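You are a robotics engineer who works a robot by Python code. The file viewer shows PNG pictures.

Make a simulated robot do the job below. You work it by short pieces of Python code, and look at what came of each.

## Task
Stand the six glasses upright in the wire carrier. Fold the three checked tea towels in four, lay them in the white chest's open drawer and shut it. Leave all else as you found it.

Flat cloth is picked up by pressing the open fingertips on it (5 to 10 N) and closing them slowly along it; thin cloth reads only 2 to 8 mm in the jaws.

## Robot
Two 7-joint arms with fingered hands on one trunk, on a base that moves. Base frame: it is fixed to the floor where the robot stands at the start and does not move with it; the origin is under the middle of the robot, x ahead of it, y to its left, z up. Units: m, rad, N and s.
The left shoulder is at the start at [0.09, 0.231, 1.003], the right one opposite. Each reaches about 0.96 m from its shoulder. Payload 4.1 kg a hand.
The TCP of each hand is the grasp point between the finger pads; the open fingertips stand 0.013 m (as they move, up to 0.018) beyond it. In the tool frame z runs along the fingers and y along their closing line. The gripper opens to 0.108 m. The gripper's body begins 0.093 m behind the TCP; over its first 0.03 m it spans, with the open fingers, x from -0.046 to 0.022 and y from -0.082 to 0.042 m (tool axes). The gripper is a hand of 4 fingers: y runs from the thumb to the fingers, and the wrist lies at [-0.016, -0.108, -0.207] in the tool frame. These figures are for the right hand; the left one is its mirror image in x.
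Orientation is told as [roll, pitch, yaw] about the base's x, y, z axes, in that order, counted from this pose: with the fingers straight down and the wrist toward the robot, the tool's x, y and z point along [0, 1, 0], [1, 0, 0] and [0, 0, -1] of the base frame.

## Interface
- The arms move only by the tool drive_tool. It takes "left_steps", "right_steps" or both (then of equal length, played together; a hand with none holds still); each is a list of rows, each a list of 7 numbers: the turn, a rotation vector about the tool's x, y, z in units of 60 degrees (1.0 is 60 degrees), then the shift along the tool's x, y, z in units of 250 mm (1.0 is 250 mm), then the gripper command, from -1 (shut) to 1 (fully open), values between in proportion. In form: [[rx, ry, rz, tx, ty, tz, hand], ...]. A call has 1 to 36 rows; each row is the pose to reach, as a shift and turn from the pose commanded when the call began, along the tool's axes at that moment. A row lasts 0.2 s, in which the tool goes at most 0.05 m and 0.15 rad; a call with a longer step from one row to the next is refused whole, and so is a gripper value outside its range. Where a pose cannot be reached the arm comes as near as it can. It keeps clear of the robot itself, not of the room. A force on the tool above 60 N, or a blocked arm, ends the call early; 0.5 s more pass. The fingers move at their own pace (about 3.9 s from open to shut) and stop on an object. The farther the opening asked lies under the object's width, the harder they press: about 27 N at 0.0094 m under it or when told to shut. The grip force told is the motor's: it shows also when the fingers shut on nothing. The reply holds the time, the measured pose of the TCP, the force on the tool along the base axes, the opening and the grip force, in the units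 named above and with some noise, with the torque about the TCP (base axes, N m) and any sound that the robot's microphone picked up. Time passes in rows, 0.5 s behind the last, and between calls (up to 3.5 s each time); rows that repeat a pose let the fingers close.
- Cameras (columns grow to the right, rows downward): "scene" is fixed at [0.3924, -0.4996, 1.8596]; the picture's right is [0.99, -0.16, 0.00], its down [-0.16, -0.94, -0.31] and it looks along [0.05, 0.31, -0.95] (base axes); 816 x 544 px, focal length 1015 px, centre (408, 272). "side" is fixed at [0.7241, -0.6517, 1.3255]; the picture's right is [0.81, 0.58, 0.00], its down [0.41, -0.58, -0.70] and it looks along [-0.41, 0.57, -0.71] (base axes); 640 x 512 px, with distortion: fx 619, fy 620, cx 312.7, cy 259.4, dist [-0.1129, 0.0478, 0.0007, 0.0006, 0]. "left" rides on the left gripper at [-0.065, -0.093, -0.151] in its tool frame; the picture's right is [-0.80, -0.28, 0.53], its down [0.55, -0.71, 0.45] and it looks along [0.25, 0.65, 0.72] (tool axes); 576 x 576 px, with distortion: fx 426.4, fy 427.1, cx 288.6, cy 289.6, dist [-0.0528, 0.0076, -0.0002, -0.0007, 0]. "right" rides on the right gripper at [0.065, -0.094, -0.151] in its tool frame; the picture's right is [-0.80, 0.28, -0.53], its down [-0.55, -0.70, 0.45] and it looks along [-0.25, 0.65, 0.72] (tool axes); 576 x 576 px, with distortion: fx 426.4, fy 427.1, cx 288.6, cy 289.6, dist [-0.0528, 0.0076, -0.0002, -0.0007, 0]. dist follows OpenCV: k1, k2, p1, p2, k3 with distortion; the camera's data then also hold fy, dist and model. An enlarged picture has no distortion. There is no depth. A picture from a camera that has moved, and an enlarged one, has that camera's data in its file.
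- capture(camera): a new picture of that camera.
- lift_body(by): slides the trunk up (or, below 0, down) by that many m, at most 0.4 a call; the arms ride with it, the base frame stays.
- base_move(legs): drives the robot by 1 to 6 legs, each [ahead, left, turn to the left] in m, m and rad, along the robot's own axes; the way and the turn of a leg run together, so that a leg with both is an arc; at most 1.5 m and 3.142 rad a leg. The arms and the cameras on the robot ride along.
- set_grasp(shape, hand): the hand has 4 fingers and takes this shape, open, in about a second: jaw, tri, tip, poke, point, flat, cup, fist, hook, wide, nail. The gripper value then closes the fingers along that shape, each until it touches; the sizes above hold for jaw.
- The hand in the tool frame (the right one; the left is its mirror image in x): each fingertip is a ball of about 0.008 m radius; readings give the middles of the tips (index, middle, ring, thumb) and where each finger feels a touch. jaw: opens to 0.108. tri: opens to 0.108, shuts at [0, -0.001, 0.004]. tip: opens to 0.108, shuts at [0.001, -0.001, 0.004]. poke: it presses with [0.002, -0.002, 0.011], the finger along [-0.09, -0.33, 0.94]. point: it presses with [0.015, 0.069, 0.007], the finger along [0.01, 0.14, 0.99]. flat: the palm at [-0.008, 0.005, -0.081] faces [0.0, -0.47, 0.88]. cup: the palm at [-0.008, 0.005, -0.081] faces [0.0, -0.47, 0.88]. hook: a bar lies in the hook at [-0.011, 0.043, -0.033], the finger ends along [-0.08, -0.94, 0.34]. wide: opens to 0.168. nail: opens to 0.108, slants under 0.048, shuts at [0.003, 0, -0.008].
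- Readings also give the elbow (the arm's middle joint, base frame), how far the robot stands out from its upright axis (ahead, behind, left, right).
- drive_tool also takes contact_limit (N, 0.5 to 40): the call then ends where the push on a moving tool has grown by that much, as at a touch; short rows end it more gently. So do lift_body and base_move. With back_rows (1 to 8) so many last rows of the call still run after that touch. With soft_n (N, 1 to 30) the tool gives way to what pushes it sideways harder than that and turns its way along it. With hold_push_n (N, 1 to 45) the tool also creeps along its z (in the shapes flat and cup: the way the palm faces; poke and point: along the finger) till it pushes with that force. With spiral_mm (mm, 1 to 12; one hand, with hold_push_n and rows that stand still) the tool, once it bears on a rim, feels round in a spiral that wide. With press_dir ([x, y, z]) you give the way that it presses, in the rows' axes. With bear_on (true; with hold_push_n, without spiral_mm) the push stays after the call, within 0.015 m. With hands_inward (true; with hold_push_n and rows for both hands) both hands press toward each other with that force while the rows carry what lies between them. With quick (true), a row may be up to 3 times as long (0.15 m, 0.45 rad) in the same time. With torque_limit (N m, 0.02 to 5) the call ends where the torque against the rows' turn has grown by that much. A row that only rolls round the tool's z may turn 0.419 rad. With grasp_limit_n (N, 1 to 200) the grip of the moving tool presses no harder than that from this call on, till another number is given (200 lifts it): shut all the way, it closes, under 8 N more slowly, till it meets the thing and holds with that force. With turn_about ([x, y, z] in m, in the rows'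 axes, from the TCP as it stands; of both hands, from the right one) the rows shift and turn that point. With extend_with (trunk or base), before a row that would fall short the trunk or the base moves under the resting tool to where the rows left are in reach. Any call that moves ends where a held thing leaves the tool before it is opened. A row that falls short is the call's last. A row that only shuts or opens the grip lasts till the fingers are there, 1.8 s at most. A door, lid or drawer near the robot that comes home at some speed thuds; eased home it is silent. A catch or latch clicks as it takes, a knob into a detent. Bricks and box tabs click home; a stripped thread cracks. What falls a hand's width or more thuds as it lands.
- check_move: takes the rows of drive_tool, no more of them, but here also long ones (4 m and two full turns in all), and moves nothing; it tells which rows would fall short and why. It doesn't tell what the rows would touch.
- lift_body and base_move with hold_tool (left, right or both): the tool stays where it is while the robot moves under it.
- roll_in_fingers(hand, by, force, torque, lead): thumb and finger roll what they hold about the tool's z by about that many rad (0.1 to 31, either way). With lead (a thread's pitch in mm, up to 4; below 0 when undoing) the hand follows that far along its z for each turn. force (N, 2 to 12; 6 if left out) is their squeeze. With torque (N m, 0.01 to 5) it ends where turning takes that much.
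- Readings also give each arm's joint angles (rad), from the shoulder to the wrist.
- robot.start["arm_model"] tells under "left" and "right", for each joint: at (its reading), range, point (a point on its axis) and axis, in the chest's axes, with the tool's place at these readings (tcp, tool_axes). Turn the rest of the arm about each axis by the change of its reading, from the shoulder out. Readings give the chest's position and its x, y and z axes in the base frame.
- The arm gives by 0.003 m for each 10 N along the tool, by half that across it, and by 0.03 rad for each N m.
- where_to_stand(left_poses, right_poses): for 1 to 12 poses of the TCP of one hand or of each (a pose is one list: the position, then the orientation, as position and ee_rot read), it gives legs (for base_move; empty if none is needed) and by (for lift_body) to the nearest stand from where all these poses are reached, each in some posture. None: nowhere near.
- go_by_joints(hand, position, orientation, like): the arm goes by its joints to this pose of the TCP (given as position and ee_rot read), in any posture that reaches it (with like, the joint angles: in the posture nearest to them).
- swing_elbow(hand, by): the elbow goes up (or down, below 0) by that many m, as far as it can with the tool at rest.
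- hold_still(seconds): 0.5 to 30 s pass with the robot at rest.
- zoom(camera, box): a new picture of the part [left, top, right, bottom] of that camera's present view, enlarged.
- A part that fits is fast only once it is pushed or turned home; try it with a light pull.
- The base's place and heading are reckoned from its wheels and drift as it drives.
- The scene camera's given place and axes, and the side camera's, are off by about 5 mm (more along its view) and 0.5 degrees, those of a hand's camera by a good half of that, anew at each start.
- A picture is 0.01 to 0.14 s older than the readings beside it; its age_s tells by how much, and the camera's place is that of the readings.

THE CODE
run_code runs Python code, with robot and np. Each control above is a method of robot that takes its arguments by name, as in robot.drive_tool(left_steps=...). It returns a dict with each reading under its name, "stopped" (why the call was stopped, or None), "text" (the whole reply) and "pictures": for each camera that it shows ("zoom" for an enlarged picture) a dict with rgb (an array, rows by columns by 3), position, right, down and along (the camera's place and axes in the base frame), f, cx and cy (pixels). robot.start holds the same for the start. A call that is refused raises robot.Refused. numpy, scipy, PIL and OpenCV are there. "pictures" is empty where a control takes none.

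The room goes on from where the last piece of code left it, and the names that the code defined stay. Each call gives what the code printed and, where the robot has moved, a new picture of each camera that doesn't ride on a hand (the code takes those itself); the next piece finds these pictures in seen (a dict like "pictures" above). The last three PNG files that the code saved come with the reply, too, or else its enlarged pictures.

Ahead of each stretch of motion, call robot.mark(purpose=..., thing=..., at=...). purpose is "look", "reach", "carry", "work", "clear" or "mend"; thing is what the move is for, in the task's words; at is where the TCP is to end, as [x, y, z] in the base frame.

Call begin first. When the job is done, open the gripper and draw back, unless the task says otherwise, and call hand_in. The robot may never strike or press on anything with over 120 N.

Request:
begin()

```text
The code runs in /workdir/runs/start0.
time_s: 0.0
left_position: [0.5779, -0.104, 0.9788]
left_ee_rot: [0.0, 0.0, 0.0]
left_ft_force: [0.0, 0.0, 0.0]
left_moment: [0.0, 0.0, 0.0]
left_width: 0.1075
left_grip_force: 0.0
left_shape: jaw
left_fingertips: [[-0.0088, 0.0611, 0.0038], [0.0092, 0.0623, 0.0033], [0.0284, 0.0617, 0.0], [0.0063, -0.0614, 0.0013]]
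left_joint angles: [1.939, 0.532, -1.204, 1.487, -1.803, 1.607, -1.785]
left_elbow: [0.44, 0.244, 1.161]
right_position: [0.312, -0.4415, 0.8001]
right_ee_rot: [0.002, 0.002, -0.002]
right_ft_force: [0.0, 0.0, 0.0]
right_moment: [0.0, 0.0, 0.0]
right_width: 0.108
right_grip_force: 0.1
right_shape: jaw
right_fingertips: [[0.0084, 0.0602, 0.0039], [-0.01, 0.0627, 0.0035], [-0.0282, 0.0625, -0.0003], [-0.0061, -0.0603, 0.0012]]
right_joint angles: [0.546, 2.552, -1.417, 2.515, -0.656, -0.042, 2.505]
right_elbow: [-0.027, -0.486, 1.251]
trunk travel left (down, up): [-0.481, 0.459]
robot x, y, heading: [-0.0001, -0.0003, -0.002]
stands out: [0.66, 0.29, 0.32, 0.58]
chest position: [0.0026, -0.0018, 0.9746]
chest axes: [[1.0, 0.0, -0.0027], [0.0, 1.0, 0.0019], [0.0027, -0.0019, 1.0]]
at 0 s; pictures: scene, side
```

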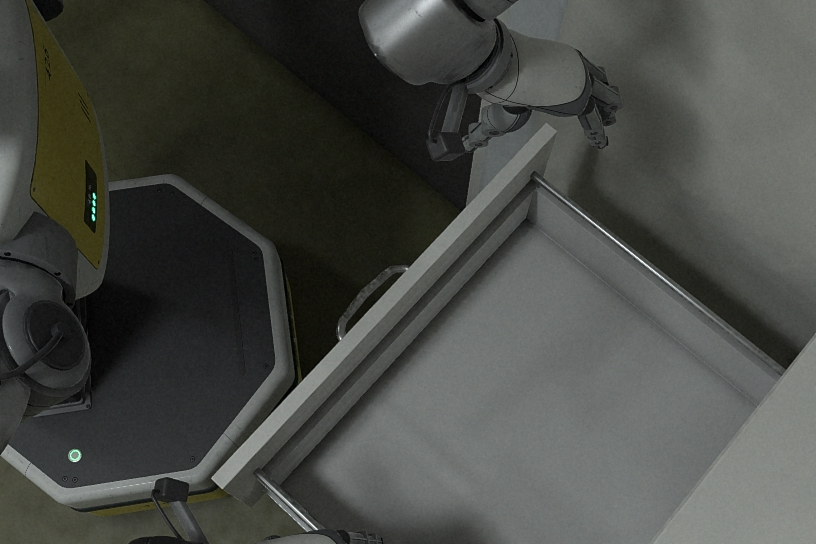

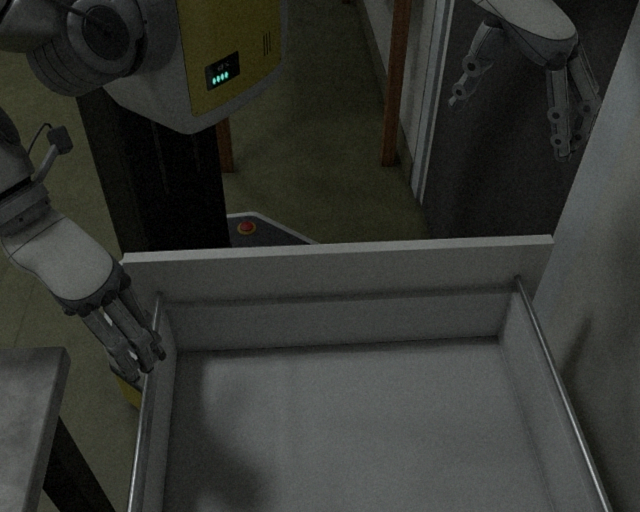

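```python
from PIL import Image
import cv2, json
print(robot.start.keys())
for k,v in robot.start.items():
    if k not in ('pictures','text'):
        print(k, v)
P={}
for c in ['left','right']:
    r=robot.capture(camera=c)
    p=r['pictures'][c]
    P[c]=p
    print({k:v for k,v in p.items() if k!='rgb'})
    Image.fromarray(p['rgb']).save(f'{c}.png')
print([m for m in dir(robot) if not m.startswith('_')])
```

```text
dict_keys(['stopped', 'text', 'time_s', 'left_position', 'left_ee_rot', 'left_ft_force', 'left_moment', 'left_width', 'left_grip_force', 'left_shape', 'left_fingertips', 'left_joint angles', 'left_elbow', 'right_position', 'right_ee_rot', 'right_ft_force', 'right_moment', 'right_width', 'right_grip_force', 'right_shape', 'right_fingertips', 'right_joint angles', 'right_elbow', 'trunk travel left (down, up)', 'robot x, y, heading', 'stands out', 'chest position', 'chest axes', 'pictures', 'arm_model'])
stopped None
time_s 0.0
left_position [0.5779, -0.104, 0.9788]
left_ee_rot [0.0, 0.0, 0.0]
left_ft_force [0.0, 0.0, 0.0]
left_moment [0.0, 0.0, 0.0]
left_width 0.1075
left_grip_force 0.0
left_shape jaw
left_fingertips [[-0.0088, 0.0611, 0.0038], [0.0092, 0.0623, 0.0033], [0.0284, 0.0617, 0.0], [0.0063, -0.0614, 0.0013]]
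left_joint angles [1.939, 0.532, -1.204, 1.487, -1.803, 1.607, -1.785]
left_elbow [0.44, 0.244, 1.161]
right_position [0.312, -0.4415, 0.8001]
right_ee_rot [0.002, 0.002, -0.002]
right_ft_force [0.0, 0.0, 0.0]
right_moment [0.0, 0.0, 0.0]
right_width 0.108
right_grip_force 0.1
right_shape jaw
right_fingertips [[0.0084, 0.0602, 0.0039], [-0.01, 0.0627, 0.0035], [-0.0282, 0.0625, -0.0003], [-0.0061, -0.0603, 0.0012]]
right_joint angles [0.546, 2.552, -1.417, 2.515, -0.656, -0.042, 2.505]
right_elbow [-0.027, -0.486, 1.251]
trunk travel left (down, up) [-0.481, 0.459]
robot x, y, heading [-0.0001, -0.0003, -0.002]
stands out [0.66, 0.29, 0.32, 0.58]
chest position [0.0026, -0.0018, 0.9746]
chest axes [[1.0, 0.0, -0.0027], [0.0, 1.0, 0.0019], [0.0027, -0.0019, 1.0]]
arm_model {'left': {'at': [1.93906, 0.53302, -1.20428, 1.4865, -1.80327, 1.60727, -1.7853], 'range': [[-1.15192, 2.96706], [-0.40143, 2.56563], [-2.56563, 2.56563], [0.03491, 2.51327], [-2.86234, 2.86234], [-2.00713, 2.00713], [-3.00197, 3.00197]], 'point': [[0.0674, 0.1675, 0.0002], [0.0876, 0.2324, 0.0284], [0.1918, 0.2459, 0.0749], [0.437, 0.2463, 0.1874], [0.4809, 0.1495, 0.2168], [0.4635, -0.0835, 0.2144], [0.4967, -0.0837, 0.1706]], 'axis': [[0.0008, -0.9559, -0.2937], [-0.3623, -0.274, 0.8909], [-0.9067, -0.1178, -0.405], [0.4156, -0.0862, -0.9054], [-0.1478, 0.9759, -0.1608], [0.7776, 0.2151, 0.5909], [-0.6054, 0.0021, 0.7959]], 'slides': [False, False, False, False, False, False, False], 'tcp': [0.5726, -0.1003, 0.008], 'tool_axes': [[-0.0006, 1.0, -0.003], [1.0, 0.0006, 0.0045], [0.0045, -0.003, -1.0]]}, 'right': {'at': [0.54629, 2.55167, -1.41721, 2.5145, -0.65642, -0.04206, 2.50455], 'range': [[-1.15192, 2.96706], [-0.40143, 2.56563], [-2.56563, 2.56563], [0.03491, 2.51327], [-2.86234, 2.86234], [-2.00713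, 2.00713], [-3.00197, 3.00197]], 'point': [[0.0674, -0.1638, 0.0008], [0.0787, -0.2365, 0.004], [0.0409, -0.3033, 0.0894], [-0.0305, -0.4834, 0.2772], [0.038, -0.5114, 0.1955], [0.1986, -0.454, 0.0357], [0.2319, -0.4542, -0.0081]], 'axis': [[-0.0008, -0.9548, 0.2973], [-0.8531, -0.1545, -0.4983], [-0.329, -0.582, 0.7437], [0.7811, 0.2748, 0.5607], [0.5778, 0.0221, -0.8159], [0.4743, 0.8044, 0.3577], [0.6052, -0.0028, -0.7961]], 'slides': [False, False, False, False, False, False, False], 'tcp': [0.3077, -0.4385, -0.1709], 'tool_axes': [[0.001, 1.0, -0.0028], [1.0, -0.001, 0.0042], [0.0042, -0.0028, -1.0]]}}
{'position': array([ 0.4844, -0.1702,  1.1307]), 'right': array([-0.2829, -0.7973, -0.5332]), 'down': array([-0.7061,  0.5494, -0.4467]), 'along': array([ 0.6491,  0.25  , -0.7184]), 'f': 426.4, 'cx': 288.6, 'cy': 289.6, 'fy': 427.1, 'dist': array([-0.0528,  0.0076, -0.0002, -0.0007,  0.    ]), 'model': 'radial', 'age_s': 0.085}
{'position': array([ 0.2183, -0.3757,  0.9527]), 'right': array([ 0.2825, -0.799 ,  0.531 ]), 'down': array([-0.7065, -0.5476, -0.4481]), 'along': array([ 0.6489, -0.2486, -0.7192]), 'f': 426.4, 'cx': 288.6, 'cy': 289.6, 'fy': 427.1, 'dist': array([-0.0528,  0.0076, -0.0002, -0.0007,  0.    ]), 'model': 'radial', 'age_s': 0.07}
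['Refused', 'start']
at 0 s; pictures: left.png, right.png
```

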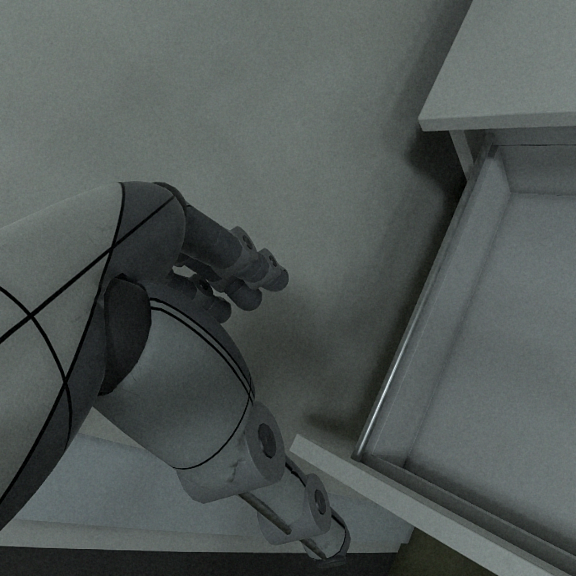

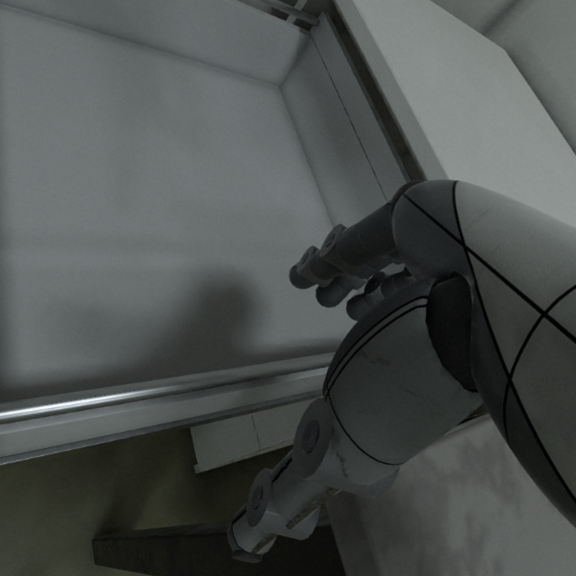

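```python
from scipy.spatial.transform import Rotation as Rot
def ray(p,uv):
    uv=np.array(uv,float).reshape(-1,2)
    fy=p.get('fy',p['f'])
    K=np.array([[p['f'],0,p['cx']],[0,fy,p['cy']],[0,0,1]])
    d=p.get('dist',None)
    if d is not None and np.any(np.array(d)!=0):
        n=cv2.undistortPointsIter(uv.reshape(-1,1,2),K,np.array(d,float),None,None,(cv2.TERM_CRITERIA_COUNT|cv2.TERM_CRITERIA_EPS,50,1e-9)).reshape(-1,2)
    else:
        n=np.c_[(uv[:,0]-p['cx'])/p['f'],(uv[:,1]-p['cy'])/fy]
    v=n[:,:1]*np.array(p['right'])+n[:,1:]*np.array(p['down'])+np.array(p['along'])
    v/=np.linalg.norm(v,axis=1,keepdims=True)
    return v
def onz(p,uv,z):
    v=ray(p,uv); o=np.array(p['position'])
    r=o+v*((z-o[2])/v[:,2])[:,None]
    return r[0] if len(r)==1 else r
def proj(p,X):
    X=np.array(X,float).reshape(-1,3)-np.array(p['position'])
    M=np.linalg.inv(np.array([p['right'],p['down'],p['along']]).T)
    c=X@M.T
    x=c[:,0]/c[:,2];y=c[:,1]/c[:,2]
    d=p.get('dist',None)
    if d is not None:
        k1,k2,p1,p2,k3=d; r2=x*x+y*y; f=1+k1*r2+k2*r2*r2+k3*r2**3
        x,y=x*f+2*p1*x*y+p2*(r2+2*x*x), y*f+p1*(r2+2*y*y)+2*p2*x*y
    r=np.c_[p['f']*x+p['cx'],p.get('fy',p['f'])*y+p['cy']]
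    return r[0] if len(r)==1 else r
def tri(*obs):
    A=np.zeros((3,3));b=np.zeros(3);L=[]
    for p,uv in obs:
        v=ray(p,uv)[0];o=np.array(p['position']);M=np.eye(3)-np.outer(v,v);A+=M;b+=M@o;L.append((M,o))
    X=np.linalg.solve(A,b)
    return X,[round(float(np.linalg.norm(M@(X-o))),4) for M,o in L]
def bright(rgb,g=0.6):
    a=rgb.astype(float)/255
    a=a/max(np.percentile(a,99.7),0.05)
    return (np.clip(a,0,1)**g*255).astype(np.uint8)
def save(p,name,scale=1,g=0.7):
    im=Image.fromarray(bright(p['rgb'],g))
    if scale!=1: im=im.resize((int(im.width*scale),int(im.height*scale)),Image.BICUBIC)
    im.save(name)
np.set_printoptions(precision=4,suppress=True,linewidth=160)
S0=robot.start['pictures']; sc=S0['scene']; sd=S0['side']
print({k:v for k,v in sc.items() if k!='rgb'})
print({k:v for k,v in sd.items() if k!='rgb'})
# drawer front top corners
print(tri((sc,(556,130)),(sd,(553,243)),(P['left'],(297,435))))
print(tri((sc,(222,487)),(sd,(123,262))))
print('floor corner',tri((sc,(529,220)),(sd,(500,338)),(P['left'],(408,463))))
print('rail',tri((sc,(535,177)),(sd,(518,280)),(P['left'],(358,455))))
print('rail',tri((sc,(260,475)),(sd,(160,298))))
save(sc,'scene.png',1.5);save(sd,'side.png',1.5)
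```

```text
{'position': array([ 0.3924, -0.4996,  1.8596]), 'right': array([ 0.9864, -0.1641,  0.    ]), 'down': array([-0.1558, -0.9368, -0.3132]), 'along': array([ 0.0514,  0.3089, -0.9497]), 'f': 1015.1, 'cx': 408.0, 'cy': 272.0, 'age_s': 0.093}
{'position': array([ 0.7241, -0.6517,  1.3255]), 'right': array([0.8137, 0.5812, 0.    ]), 'down': array([ 0.4149, -0.5809, -0.7003]), 'along': array([-0.4071,  0.5699, -0.7138]), 'f': 619.0, 'cx': 312.7, 'cy': 259.4, 'fy': 620.0, 'dist': array([-0.1129,  0.0478,  0.0007,  0.0006,  0.    ]), 'model': 'radial', 'age_s': 0.086}
(array([0.649 , 0.0002, 0.7714]), [0.004, 0.0031, 0.0019])
(array([ 0.2178, -0.351 ,  0.7727]), [0.002, 0.002])
floor corner (array([ 0.6286, -0.0434,  0.598 ]), [0.0029, 0.0011, 0.0035])
rail (array([ 0.6256, -0.029 ,  0.7105]), [0.0034, 0.0019, 0.0023])
rail (array([ 0.2517, -0.3355,  0.7114]), [0.001, 0.001])
at 0 s; pictures: scene.png, side.png
```

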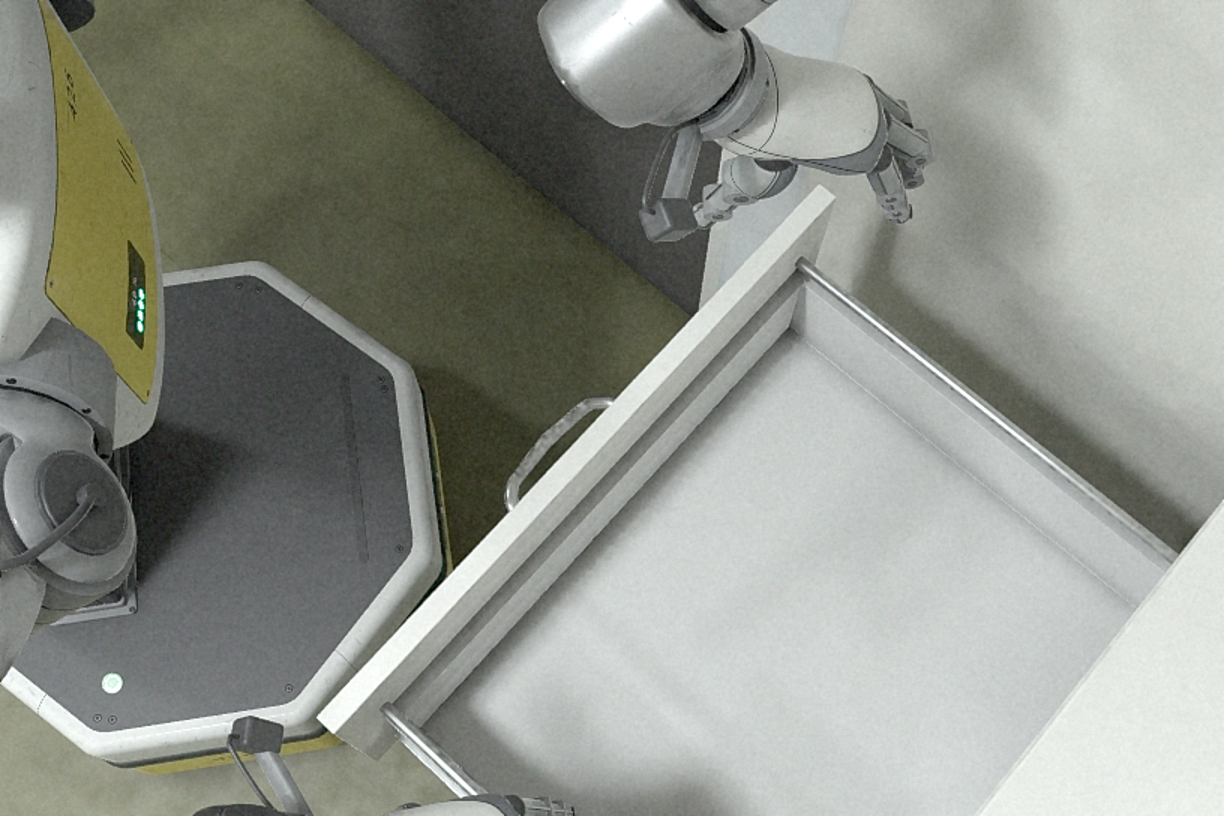

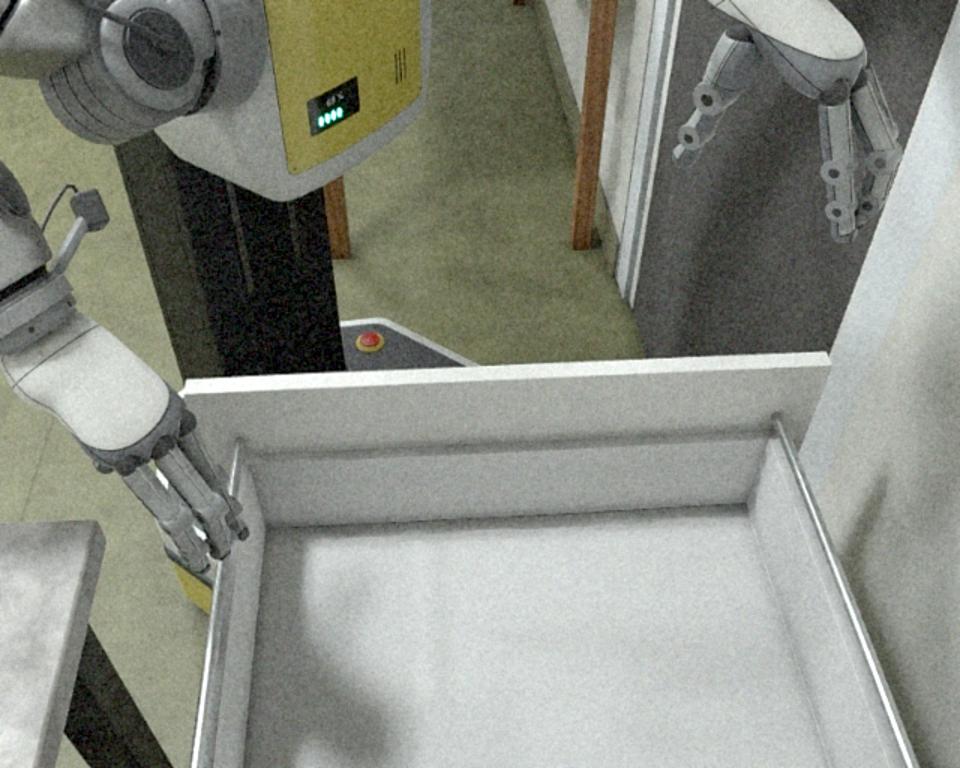

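```python
ANG=np.arctan2(0.351,0.4312)
U=np.array([np.cos(ANG),np.sin(ANG),0]);V=np.array([-np.sin(ANG),np.cos(ANG),0])
def uv(X):
    X=np.array(X,float); return np.stack([X@U,X@V,X[...,2]],-1)
def xy(u,v,z=0): return u*U+v*V+np.array([0,0,z])
print(np.degrees(ANG))
print('door bottom',uv(onz(sc,[(205,0),(465,208)],0)))
print('door side',uv(onz(sd,[(422,205),(429,238),(398,165)],0)))
print('wood legs',uv(onz(sd,[(388,166),(226,172),(346,3)],0)))
print('grey leg',uv(onz(P['right'],[(95,550)],0)))
for z in (0.7,0.75,0.8,0.85,0.9):
    print(z,'grey table side',uv(onz(sd,[(66,348),(22,505),(0,349)],z)).round(3).tolist(),'right',uv(onz(P['right'],[(326,500),(347,574),(440,438),(488,413)],z)).round(3).tolist())
for z in (0.78,0.8,0.85):
    print(z,'chest top', uv(onz(sc,[(816,333),(652,543)],z)).round(3).tolist(), uv(onz(P['left'],[(419,120),(576,110),(472,0)],z)).round(3).tolist(), uv(onz(P['right'],[(352,0),(448,178),(505,50),(576,155),(430,0)],z)).round(3).tolist())
print('base',onz(sc,[(168,175),(278,245),(298,378),(210,490),(70,510)],0.25))

R0=np.array([[0,1,0],[1,0,0],[0,0,-1.]]).T
def RR(rpy): return Rot.from_euler('xyz',rpy).as_matrix()@R0
def RPY(R): return Rot.from_matrix(R@R0.T).as_euler('xyz')
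AM=robot.start['arm_model']
def fk(hand,q,chest=None):
    m=AM[hand];R=np.eye(3);t=np.zeros(3);pts=[];axs=[]
    for i in range(7):
        p=R@np.array(m['point'][i])+t;a=R@np.array(m['axis'][i]);a/=np.linalg.norm(a)
        pts.append(p);axs.append(a)
        Ri=Rot.from_rotvec(a*(q[i]-m['at'][i])).as_matrix()
        R=Ri@R;t=Ri@(t-p)+p
    tcp=R@np.array(m['tcp'])+t;TR=R@np.array(m['tool_axes']).T
    pts=np.array(pts);axs=np.array(axs)
    if chest is not None:
        cp,cR=chest;tcp=cR@tcp+cp;TR=cR@TR;pts=pts@cR.T+cp;axs=axs@cR.T
    return tcp,TR,pts,axs
ST=dict(robot.start)
def chest(): return np.array(ST['chest position']),np.array(ST['chest axes']).T
for h in ('left','right'):
    t,R,pts,_=fk(h,ST[h+'_joint angles'],chest());print(h,t,RPY(R));print(pts)
```

```text
39.145845061956514
door bottom [[ 0.6192  0.4934  0.    ]
 [ 0.6226 -0.226   0.    ]]
door side [[ 0.6074  0.5633 -0.    ]
 [ 0.5997  0.4058  0.    ]
 [ 0.5633  0.7839  0.    ]]
wood legs [[ 0.5269  0.78    0.    ]
 [-0.0441  0.7818  0.    ]
 [ 0.5229  2.1933  0.    ]]
grey leg [-0.1302 -0.5942  0.    ]
0.7 grey table side [[-0.132, -0.487, 0.7], [-0.138, -0.69, 0.7], [-0.219, -0.484, 0.7]] right [[-0.103, -0.616, 0.7], [-0.149, -0.615, 0.7], [-0.094, -0.754, 0.7], [-0.09, -0.841, 0.7]]
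0.75 grey table side [[-0.11, -0.525, 0.75], [-0.115, -0.712, 0.75], [-0.189, -0.522, 0.75]] right [[-0.096, -0.579, 0.75], [-0.133, -0.579, 0.75], [-0.089, -0.69, 0.75], [-0.086, -0.76, 0.75]]
0.8 grey table side [[-0.087, -0.563, 0.8], [-0.092, -0.734, 0.8], [-0.16, -0.56, 0.8]] right [[-0.089, -0.542, 0.8], [-0.117, -0.542, 0.8], [-0.084, -0.626, 0.8], [-0.081, -0.678, 0.8]]
0.85 grey table side [[-0.065, -0.601, 0.85], [-0.069, -0.755, 0.85], [-0.13, -0.599, 0.85]] right [[-0.082, -0.505, 0.85], [-0.101, -0.505, 0.85], [-0.079, -0.561, 0.85], [-0.077, -0.597, 0.85]]
0.9 grey table side [[-0.042, -0.639, 0.9], [-0.046, -0.777, 0.9], [-0.101, -0.637, 0.9]] right [[-0.075, -0.468, 0.9], [-0.085, -0.468, 0.9], [-0.073, -0.497, 0.9], [-0.072, -0.515, 0.9]]
0.78 chest top [[0.499, -0.782, 0.78], [0.202, -0.782, 0.78]] [[0.526, -0.788, 0.78], [0.364, -0.791, 0.78], [0.53, -0.996, 0.78]] [[0.421, -0.82, 0.78], [0.137, -0.822, 0.78], [0.609, -1.408, 0.78], [0.301, -1.41, 0.78], [0.603, -1.114, 0.78]]
0.8 chest top [[0.49, -0.78, 0.8], [0.198, -0.78, 0.8]] [[0.511, -0.768, 0.8], [0.358, -0.771, 0.8], [0.515, -0.964, 0.8]] [[0.364, -0.775, 0.8], [0.113, -0.777, 0.8], [0.53, -1.295, 0.8], [0.259, -1.297, 0.8], [0.526, -1.035, 0.8]]
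0.85 chest top [[0.466, -0.773, 0.85], [0.188, -0.773, 0.85]] [[0.475, -0.718, 0.85], [0.345, -0.72, 0.85], [0.478, -0.885, 0.85]] [[0.223, -0.662, 0.85], [0.054, -0.663, 0.85], [0.334, -1.011, 0.85], [0.152, -1.013, 0.85], [0.331, -0.836, 0.85]]
base [[ 0.1003  0.2655  0.25  ]
 [ 0.2714  0.1071  0.25  ]
 [ 0.2748 -0.1246  0.25  ]
 [ 0.1163 -0.2785  0.25  ]
 [-0.1009 -0.2732  0.25  ]]
left [ 0.5747 -0.1027  0.9806] [-0.0012 -0.0013 -0.0008]
[[ 0.07    0.1657  0.9749]
 [ 0.0903  0.2305  1.0032]
 [ 0.1946  0.2438  1.0494]
 [ 0.4402  0.2438  1.1612]
 [ 0.484   0.1468  1.1902]
 [ 0.4663 -0.0861  1.1874]
 [ 0.4993 -0.0863  1.1435]]
right [ 0.3097 -0.4398  0.8021] [-0.0003 -0.0012 -0.0015]
[[ 0.07   -0.1656  0.9749]
 [ 0.0813 -0.2383  0.9779]
 [ 0.0437 -0.3052  1.0633]
 [-0.0272 -0.4856  1.2511]
 [ 0.0411 -0.5135  1.1691]
 [ 0.2013 -0.4557  1.009 ]
 [ 0.2344 -0.4558  0.9651]]
at 0 s; pictures: none, as the robot has not moved
```

```python
from scipy.spatial.transform import Slerp
from scipy.optimize import least_squares
GR={'left':1.0,'right':1.0}
def upd(r):
    for k,v in r.items():
        if k not in ('pictures',): ST[k]=v
    return r
def pose(h): return np.array(ST[h+'_position'],float),RR(ST[h+'_ee_rot'])
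def gw(w): return float(np.clip(2*w/0.108-1,-1,1))
def dense(h,wps,start=None,v=0.045,w=0.135):
    """wps: (p,R,g[,v]) ; None keeps. returns knots time(rows), pos, rots, grips"""
    p,R=start[:2] if start else pose(h); g=start[2] if start else GR[h]
    T=[0];Ps=[p];Rs=[R];Gs=[g]
    for wp in wps:
        p2=Ps[-1] if wp[0] is None else np.array(wp[0],float)
        R2=Rs[-1] if len(wp)<2 or wp[1] is None else wp[1]
        g2=Gs[-1] if len(wp)<3 or wp[2] is None else wp[2]
        vv=wp[3] if len(wp)>3 and wp[3] else v
        dt=max(np.linalg.norm(p2-Ps[-1])/vv,Rot.from_matrix(R2@Rs[-1].T).magnitude()/w,wp[4] if len(wp)>4 else 0,1e-3)
        T.append(T[-1]+dt);Ps.append(p2);Rs.append(R2);Gs.append(g2)
    return np.array(T),np.array(Ps),Rot.from_matrix(np.array(Rs)),np.array(Gs)
def sample(d,N=None,sm=1.0):
    T,Ps,Rs,Gs=d
    if N is None: N=int(np.ceil(T[-1]+sm-1e-6))
    N=max(N,1)
    sl=Slerp(T,Rs);out=[]
    for k in range(1,N+1):
        if N>sm:
            ts=np.clip((k-sm*np.linspace(0,1,9))*T[-1]/(N-sm),0,T[-1])
        else: ts=np.array([T[-1]])
        p=np.array([np.interp(ts,T,Ps[:,i]) for i in range(3)]).mean(1)
        out.append((p,sl(ts).mean().as_matrix(),float(np.interp(ts[0],T,Gs))))
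    return out
def torows(h,poses,start=None):
    p0,R0_=start[:2] if start else pose(h);rows=[]
    for p,R,g in poses:
        rv=Rot.from_matrix(R0_.T@R).as_rotvec()/(np.pi/3);t=R0_.T@(p-p0)/0.25
        rows.append([float(x) for x in (*rv,*t,np.clip(g,-1,1))])
    return rows
def plan(left=None,right=None,sm=1.0,v=0.045,w=0.135):
    D={h:dense(h,wp,v=v,w=w) for h,wp in (('left',left),('right',right)) if wp}
    N=int(np.ceil(max(d[0][-1] for d in D.values())+sm-1e-6))
    return {h:sample(d,N,sm) for h,d in D.items()}
def brief(hs=('left','right')):
    s=f"t={ST['time_s']} stopped={ST['stopped']} base={ST['robot x, y, heading']} chestz={ST['chest position'][2]}"
    for h in hs:
        s+=f"\n {h}: xyz={ST[h+'_position']} uv={uv(ST[h+'_position']).round(4).tolist()} rpy={ST[h+'_ee_rot']} F={ST[h+'_ft_force']} w={ST[h+'_width']} gf={ST[h+'_grip_force']} q={ST[h+'_joint angles']} elbow={uv(ST[h+'_elbow']).round(2).tolist()}"
    print(s)
KNOWN=None
def extra(r):
    # lines of the reply that are not plain readings
    for l in r['text'].split('\n'):
        k=l.split(':')[0]
        if k not in robot.start and l.strip(): print('  >>',l)
def run(pl,quiet=False,**kw):
    N=len(next(iter(pl.values())));r=None
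    nch=int(np.ceil(N/36));cuts=np.linspace(0,N,nch+1).round().astype(int)
    for a,b in zip(cuts[:-1],cuts[1:]):
        args={h+'_steps':torows(h,ps[a:b]) for h,ps in pl.items()}
        r=upd(robot.drive_tool(**args,**kw))
        for h,ps in pl.items(): GR[h]=ps[b-1][2]
        extra(r)
        if r['stopped']: break
    if not quiet: brief(tuple(pl))
    return r
def go(left=None,right=None,sm=1.0,v=0.045,w=0.135,quiet=False,**kw): return run(plan(left,right,sm,v,w),quiet,**kw)
def chk(left=None,right=None,**kw):
    pl=plan(left,right,**kw);N=len(next(iter(pl.values())))
    idx=np.unique(np.linspace(0,N-1,min(N,36)).round().astype(int))
    r=robot.check_move(**{h+'_steps':torows(h,[ps[i] for i in idx]) for h,ps in pl.items()})
    print('rows',N,r['text']);return r
PIC={}
def cap(c,name=None,scale=1.5,g=0.75,show=True):
    p=robot.capture(camera=c)['pictures'][c]
    name=name or c;PIC[name]=p
    if show: save(p,name+'.png',scale,g)
    return p
def zoom(c,box,name=None,g=0.75,show=True,scale=1):
    r=robot.zoom(camera=c,box=[int(b) for b in box]);p=r['pictures']['zoom'];name=name or 'z';PIC[name]=p
    if show: save(p,name+'.png',scale,g)
    return p
D2R=np.pi/180
def Rd(r,p,y): return RR(np.array([r,p,y])*D2R)
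chk(left=[([0.36,0.22,1.25],Rd(0,-20,85))],right=[([0.30,-0.42,1.25],Rd(0,-15,-75))])
```

```text
rows 13 left hand would fall short: row 11, 12, 13 (row 11: joint 1, 6 at its end (1 is at the shoulder); short by 0.031 m and 0.105 rad; the last pose is in reach with the trunk moved by 0.15 m; with extend_with the robot looks for a place from which the rows are in reach)
right hand would fall short: row 1, 2, 3, 4, 5, 6, 7, 8, 9, 10, 11, 12, 13 (row 1: joint 2, 4 at its end (1 is at the shoulder); short by 0.015 m and 0.035 rad; the last pose is in reach with the trunk moved by -0.05 m; with extend_with the robot looks for a place from which the rows are in reach)
left fingertips at the last pose, as now bent (base frame): [[0.373, 0.279, 1.268], [0.354, 0.281, 1.268], [0.336, 0.281, 1.272], [0.347, 0.165, 1.228]]
right fingertips at the last pose, as now bent (base frame): [[0.322, -0.474, 1.263], [0.304, -0.48, 1.263], [0.287, -0.483, 1.267], [0.276, -0.364, 1.233]]
at 0 s; pictures: scene, side
```

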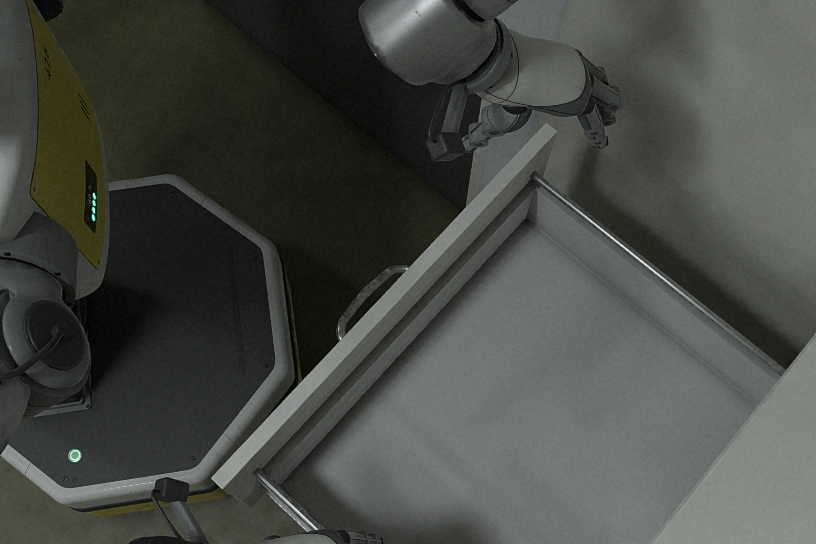

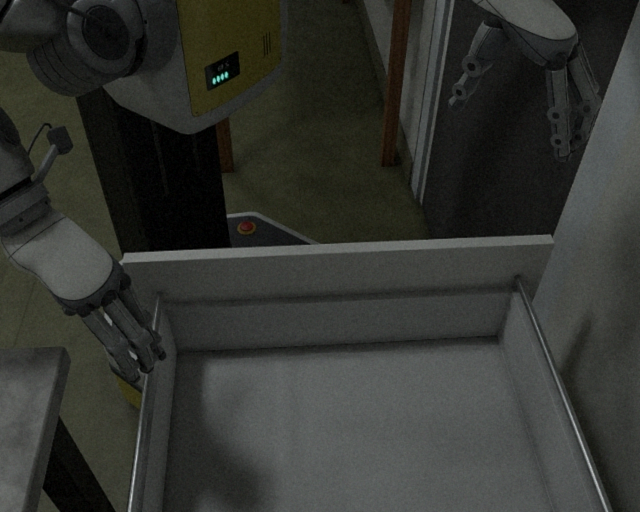

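```python
def _rv(a,th):
    K=np.array([[0,-a[2],a[1]],[a[2],0,-a[0]],[-a[1],a[0],0]]);return np.eye(3)+np.sin(th)*K+(1-np.cos(th))*K@K
MD={h:dict(P=np.array(AM[h]['point']),A=np.array(AM[h]['axis'])/np.linalg.norm(AM[h]['axis'],axis=1,keepdims=True),at=np.array(AM[h]['at']),lo=np.array(AM[h]['range'])[:,0],hi=np.array(AM[h]['range'])[:,1],tcp=np.array(AM[h]['tcp']),TR=Rot.from_matrix(np.array(AM[h]['tool_axes']).T).as_matrix()) for h in AM}
def fk(h,q,ch=None):
    m=MD[h];R=np.eye(3);t=np.zeros(3);pts=np.zeros((7,3));axs=np.zeros((7,3))
    for i in range(7):
        p=R@m['P'][i]+t;a=R@m['A'][i];pts[i]=p;axs[i]=a
        Ri=_rv(a,q[i]-m['at'][i]);R=Ri@R;t=Ri@(t-p)+p
    tcp=R@m['tcp']+t;TR=R@m['TR']
    if ch is not None:
        cp,cR=ch;tcp=cR@tcp+cp;TR=cR@TR;pts=pts@cR.T+cp;axs=axs@cR.T
    return tcp,TR,pts,axs
def ik(h,p,R,q0,ch,it=60,center=0.0):
    m=MD[h];q=np.array(q0,float);mid=(m['lo']+m['hi'])/2;half=(m['hi']-m['lo'])/2
    for k in range(it):
        t,TR,pts,axs=fk(h,q,ch)
        e=np.r_[p-t,0.3*Rot.from_matrix(R@TR.T).as_rotvec()]
        J=np.vstack([np.cross(axs,t-pts).T,0.3*axs.T])
        Ji=J.T@np.linalg.inv(J@J.T+1e-4*np.eye(6))
        x=(q-mid)/half
        dq=Ji@e
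        if center and k<it-8:
            dq+=(np.eye(7)-np.linalg.pinv(J)@J)@(-center*x**5)
        n=np.abs(dq).max()
        if n>0.3:dq*=0.3/n
        q=np.clip(q+dq,m['lo'],m['hi'])
        if n<1e-4:break
    t,TR,pts,axs=fk(h,q,ch)
    err=np.linalg.norm(np.r_[p-t,0.3*Rot.from_matrix(R@TR.T).as_rotvec()])
    return q,err,np.minimum(q-m['lo'],m['hi']-q).min(),pts
def mkchest(x,y,th,z): return np.array([x,y,z]),Rot.from_euler('z',th).as_matrix()
def sim(h,poses,ch=None,q0=None,pr=True,center=0.3):
    ch=ch or chest();q=np.array(q0 if q0 is not None else ST[h+'_joint angles']);out=[]
    for p,R,*_ in poses:
        q,e,mg,pts=ik(h,p,R,q,ch,it=20,center=center);out.append((q,e,mg,pts))
    if pr: print(h,'maxerr %.4f minmargin %.2f endmargin %.2f'%(max(o[1] for o in out),min(o[2] for o in out),out[-1][2]),'q',q.round(2),'elbow uv',uv(pts[3]).round(2),'max u elbow %.2f'%max(uv(o[3][3])[0] for o in out))
    return out
ch=mkchest(0,0,0,1.275)
for tgt,rp in [([0.25,-0.62,1.15],(0,-15,-70)),([0.2,-0.65,1.2],(0,-15,-80)),([0.3,-0.6,1.2],(0,-15,-70))]:
    st=(np.array([0.312,-0.4415,1.10]),RR([0,0,0]),1)
    sim('right',sample(dense('right',[(tgt,Rd(*rp))],st)),ch)
for tgt,rp in [([0.3,0.3,1.1],(0,-20,80)),([0.15,0.55,1.2],(0,-20,90)),([0.35,0.2,1.15],(0,-20,70)),([0.1,0.6,1.2],(0,-20,100))]:
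    st=(np.array([0.578,-0.104,1.28]),RR([0,0,0]),1)
    sim('left',sample(dense('left',[(tgt,Rd(*rp))],st)),ch)
```

```text
right maxerr 0.0846 minmargin 0.00 endmargin 0.00 q [ 0.95  2.57 -1.71  2.51  0.44 -1.07  2.14] elbow uv [-0.39 -0.32  1.5 ] max u elbow -0.33
right maxerr 0.0811 minmargin 0.00 endmargin 0.00 q [ 1.22  2.57 -1.66  2.51  0.75 -1.26  1.9 ] elbow uv [-0.42 -0.32  1.45] max u elbow -0.33
right maxerr 0.1283 minmargin 0.00 endmargin 0.00 q [ 1.25  2.51 -1.53  2.51  0.81 -1.39  1.93] elbow uv [-0.41 -0.34  1.45] max u elbow -0.33
left maxerr 0.0279 minmargin 0.00 endmargin 0.00 q [ 2.09  0.69 -2.18  2.51 -1.46  1.65  0.29] elbow uv [ 0.51 -0.03  1.5 ] max u elbow 0.51
left maxerr 0.1522 minmargin 0.00 endmargin 0.00 q [ 1.29  2.57 -1.17  2.51 -1.95  1.7  -1.26] elbow uv [0.23 0.48 1.45] max u elbow 0.48
left maxerr 0.0000 minmargin 0.14 endmargin 0.14 q [ 2.31  0.57 -2.04  2.38 -1.3   1.65 -0.03] elbow uv [ 0.43 -0.06  1.57] max u elbow 0.47
left maxerr 0.1560 minmargin 0.00 endmargin 0.00 q [ 1.21  2.57 -1.3   2.51 -2.02  1.6  -1.27] elbow uv [0.23 0.47 1.46] max u elbow 0.48
at 0 s; pictures: none, as the robot has not moved
```

```python
ch=mkchest(0,0,0,1.325)
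res=[]
st=(np.array([0.312,-0.4415,1.15]),RR([0,0,0]),1)
for x in (0.2,0.3,0.4):
  for y in (-0.65,-0.75,-0.85):
    for rp in [(0,-10,-75)]:
        o=sim('right',sample(dense('right',[([x,y,1.15],Rd(*rp))],st)),ch,pr=False)
        print(x,y,rp,'err %.3f end %.2f'%(max(a[1] for a in o),o[-1][2]),o[-1][0].round(2),uv(o[-1][3][3]).round(2))
st=(np.array([0.578,-0.104,1.33]),RR([0,0,0]),1)
for tg in ([0.4,0.15,1.15],[0.35,0.25,1.1],[0.42,0.1,1.2],[0.3,0.3,1.05]):
    for rp in [(0,-20,80),(0,-25,95)]:
        o=sim('left',sample(dense('left',[(tg,Rd(*rp))],st)),ch,pr=False)
        print(tg,uv(tg).round(2),rp,'err %.3f end %.2f'%(max(a[1] for a in o),o[-1][2]),o[-1][0].round(2),uv(o[-1][3][3]).round(2))
```

```text
0.2 -0.65 (0, -10, -75) err 0.035 end 0.00 [ 0.74  2.57 -1.84  2.51  0.26 -0.85  2.37] [-0.37 -0.33  1.58]
0.2 -0.75 (0, -10, -75) err 0.029 end 0.03 [ 0.83  2.54 -1.88  2.28  0.38 -0.66  2.21] [-0.38 -0.34  1.56]
0.2 -0.85 (0, -10, -75) err 0.015 end 0.15 [ 0.86  2.42 -1.91  1.95  0.51 -0.47  2.07] [-0.38 -0.38  1.54]
0.3 -0.65 (0, -10, -75) err 0.057 end 0.00 [ 0.88  2.35 -1.62  2.51  0.59 -1.13  2.23] [-0.37 -0.4   1.53]
0.3 -0.75 (0, -10, -75) err 0.010 end 0.23 [ 0.85  2.34 -1.66  2.22  0.63 -0.88  2.1 ] [-0.37 -0.41  1.53]
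0.3 -0.85 (0, -10, -75) err 0.002 end 0.31 [ 0.74  2.25 -1.63  1.9   0.73 -0.63  1.97] [-0.35 -0.44  1.52]
0.4 -0.65 (0, -10, -75) err 0.037 end 0.17 [ 0.72  2.1  -1.25  2.34  0.79 -1.28  2.18] [-0.33 -0.48  1.49]
0.4 -0.75 (0, -10, -75) err 0.008 end 0.44 [ 0.75  2.11 -1.36  2.08  0.8  -1.03  2.02] [-0.33 -0.48  1.49]
0.4 -0.85 (0, -10, -75) err 0.000 end 0.51 [ 0.64  2.05 -1.32  1.76  0.9  -0.82  1.83] [-0.32 -0.5   1.48]
[0.4, 0.15, 1.15] [ 0.4  -0.14  1.15] (0, -20, 80) err 0.000 end 0.36 [ 2.19  0.42 -2.1   2.06 -1.24  1.65 -0.06] [ 0.43 -0.11  1.56]
[0.4, 0.15, 1.15] [ 0.4  -0.14  1.15] (0, -25, 95) err 0.000 end 0.28 [ 2.15  0.38 -2.16  1.91 -1.07  1.73 -0.01] [ 0.43 -0.12  1.55]
[0.35, 0.25, 1.1] [ 0.43 -0.03  1.1 ] (0, -20, 80) err 0.000 end 0.18 [ 2.01  0.53 -2.18  2.33 -1.47  1.62  0.21] [ 0.5  -0.08  1.51]
[0.35, 0.25, 1.1] [ 0.43 -0.03  1.1 ] (0, -25, 95) err 0.000 end 0.33 [ 1.96  0.54 -2.2   2.18 -1.29  1.68  0.24] [ 0.51 -0.08  1.49]
[0.42, 0.1, 1.2] [ 0.39 -0.19  1.2 ] (0, -20, 80) err 0.000 end 0.30 [ 2.31  0.38 -2.06  1.91 -1.13  1.71 -0.23] [ 0.39 -0.11  1.6 ]
[0.42, 0.1, 1.2] [ 0.39 -0.19  1.2 ] (0, -25, 95) err 0.000 end 0.21 [ 2.28  0.32 -2.15  1.76 -0.96  1.8  -0.17] [ 0.39 -0.13  1.58]
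[0.3, 0.3, 1.05] [0.42 0.04 1.05] (0, -20, 80) err 0.000 end 0.06 [ 1.81  0.49 -2.28  2.45 -1.64  1.62  0.49] [ 0.52 -0.09  1.43]
[0.3, 0.3, 1.05] [0.42 0.04 1.05] (0, -25, 95) err 0.000 end 0.21 [ 1.76  0.56 -2.25  2.3  -1.46  1.66  0.46] [ 0.54 -0.07  1.42]
at 0 s; pictures: none, as the robot has not moved
```

```python
robot.mark(purpose='look',thing='glasses, wire carrier and tea towels',at=[0.33,-0.82,1.2])
r=upd(robot.lift_body(by=0.35));extra(r);brief()
cap('left','l0');cap('right','r0')
L=[([0.43,0.08,1.22],Rd(0,-25,103))];Rr=[([0.33,-0.82,1.2],Rd(0,-10,-85))]
chk(left=L,right=Rr)
```

```text
t=4.7 stopped=None base=[-0.0001, -0.0003, -0.002] chestz=1.3249
 left: xyz=[0.5781, -0.1047, 1.3278] uv=[0.3822, -0.4462, 1.3278] rpy=[0.002, 0.002, 0.0] F=[0.2, 0.7, -2.6] w=0.1075 gf=0.0 q=[1.937, 0.532, -1.203, 1.489, -1.805, 1.609, -1.784] elbow=[0.5, -0.09, 1.51]
 right: xyz=[0.3125, -0.4417, 1.1495] uv=[-0.0365, -0.5398, 1.1495] rpy=[0.003, 0.004, -0.002] F=[0.5, -0.8, -1.5] w=0.108 gf=0.1 q=[0.546, 2.55, -1.426, 2.524, -0.613, -0.051, 2.456] elbow=[-0.33, -0.36, 1.6]
rows 15 right hand would fall short: row 2, 3, 4 (row 2: joint 2, 4 at its end (1 is at the shoulder); short by 0.009 m and 0.035 rad; another posture of the arm reaches the last pose; with extend_with the robot looks for a place from which the rows are in reach)
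left fingertips at the last pose, as now bent (base frame): [[0.425, 0.139, 1.243], [0.406, 0.136, 1.244], [0.389, 0.13, 1.247], [0.434, 0.027, 1.194]]
right fingertips at the last pose, as now bent (base frame): [[0.343, -0.879, 1.21], [0.324, -0.881, 1.21], [0.306, -0.882, 1.214], [0.317, -0.76, 1.19]]
at 5 s; pictures: scene, side, l0.png, r0.png
```

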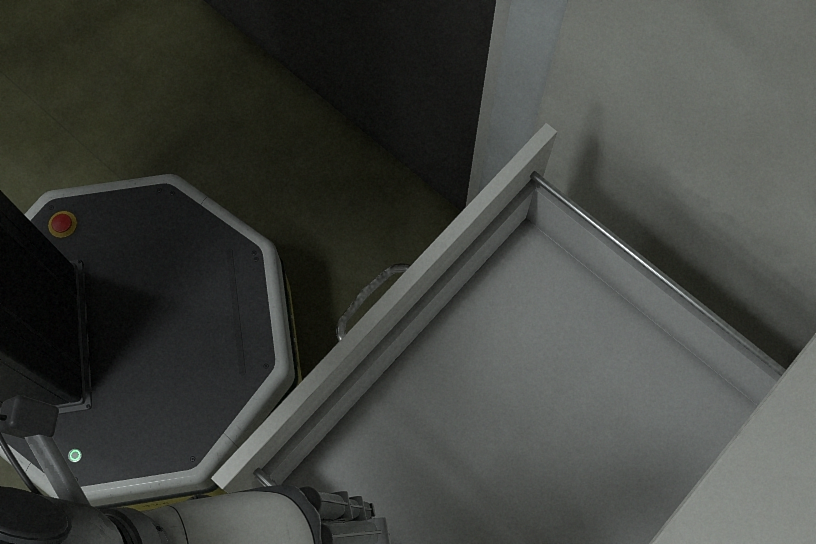

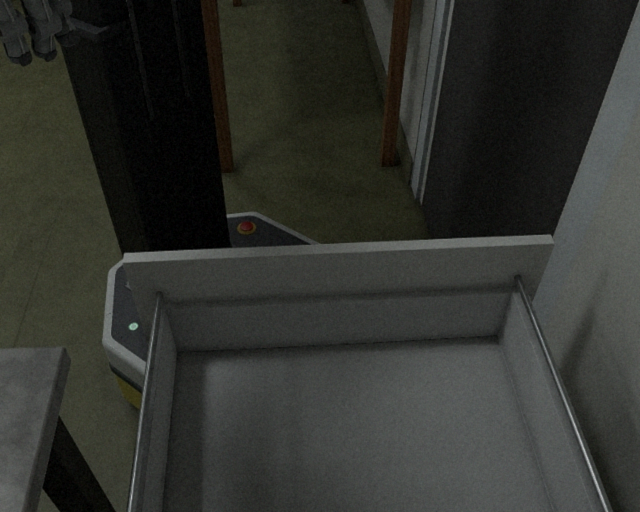

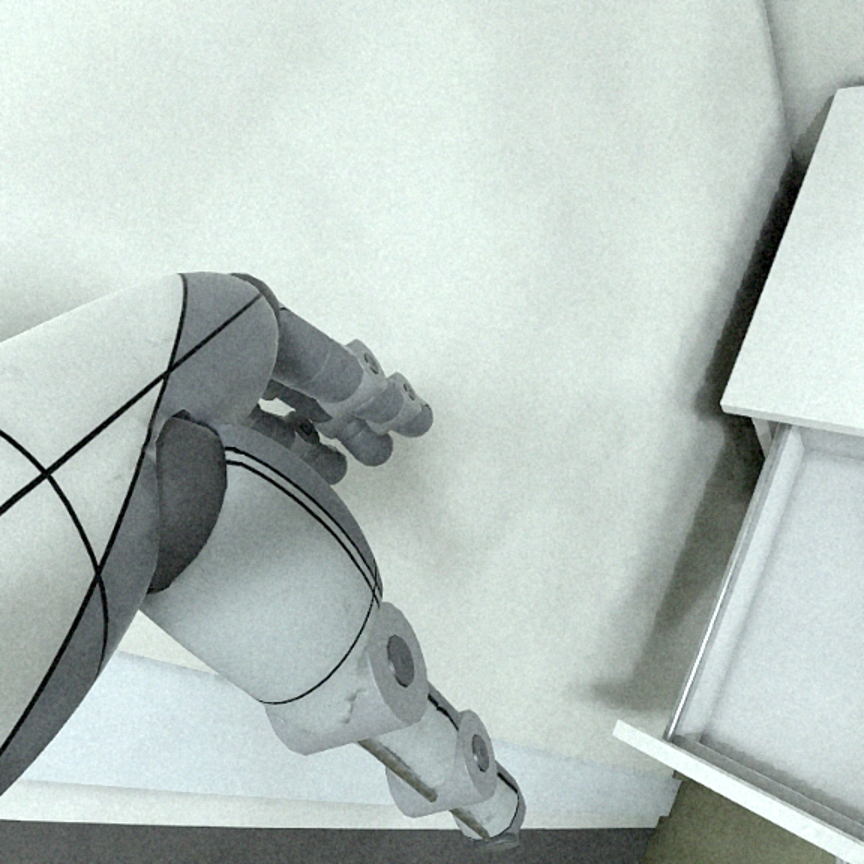

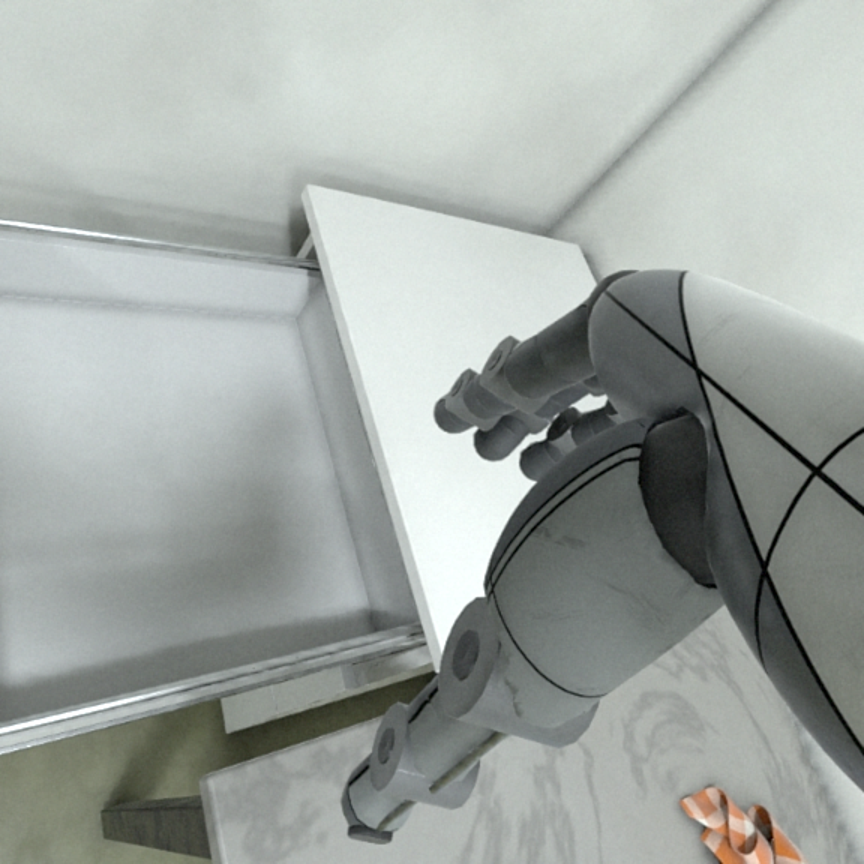

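```python
L=[([0.43,0.08,1.22],Rd(0,-25,103))];Rr=[([0.36,-0.56,1.15],Rd(0,-2,-15)),([0.27,-0.80,1.2],Rd(0,-5,-95))]
r=chk(left=L,right=Rr)
if 'would fall short' not in r['text']:
    go(left=L,right=Rr)
    cap('left','l1');cap('right','r1')
```

```text
rows 15 every row is in reach
left fingertips at the last pose, as now bent (base frame): [[0.425, 0.139, 1.243], [0.406, 0.136, 1.244], [0.389, 0.13, 1.247], [0.434, 0.027, 1.194]]
right fingertips at the last pose, as now bent (base frame): [[0.272, -0.861, 1.204], [0.253, -0.86, 1.204], [0.235, -0.858, 1.208], [0.267, -0.738, 1.195]]
  >> left joints allow a turn about the tool's z of: [2.967, -3.491]
  >> right joints allow a turn about the tool's z of: [2.269, -3.316]
t=8.9 stopped=None base=[-0.0001, -0.0003, -0.002] chestz=1.3246
 left: xyz=[0.4292, 0.0813, 1.2211] uv=[0.3842, -0.2079, 1.2211] rpy=[0.002, -0.436, 1.796] F=[0.3, -0.1, 0.0] w=0.1075 gf=0.1 q=[2.323, 0.309, -2.201, 1.67, -0.833, 1.843, -0.192] elbow=[0.38, -0.13, 1.59]
 right: xyz=[0.2682, -0.7984, 1.2021] uv=[-0.296, -0.7885, 1.2021] rpy=[0.002, -0.089, -1.658] F=[0.5, 0.0, -0.9] w=0.108 gf=0.0 q=[0.202, 2.487, -1.154, 2.086, 1.189, -0.709, 2.124] elbow=[-0.28, -0.41, 1.61]
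at 9 s; pictures: scene, side, l1.png, r1.png
```

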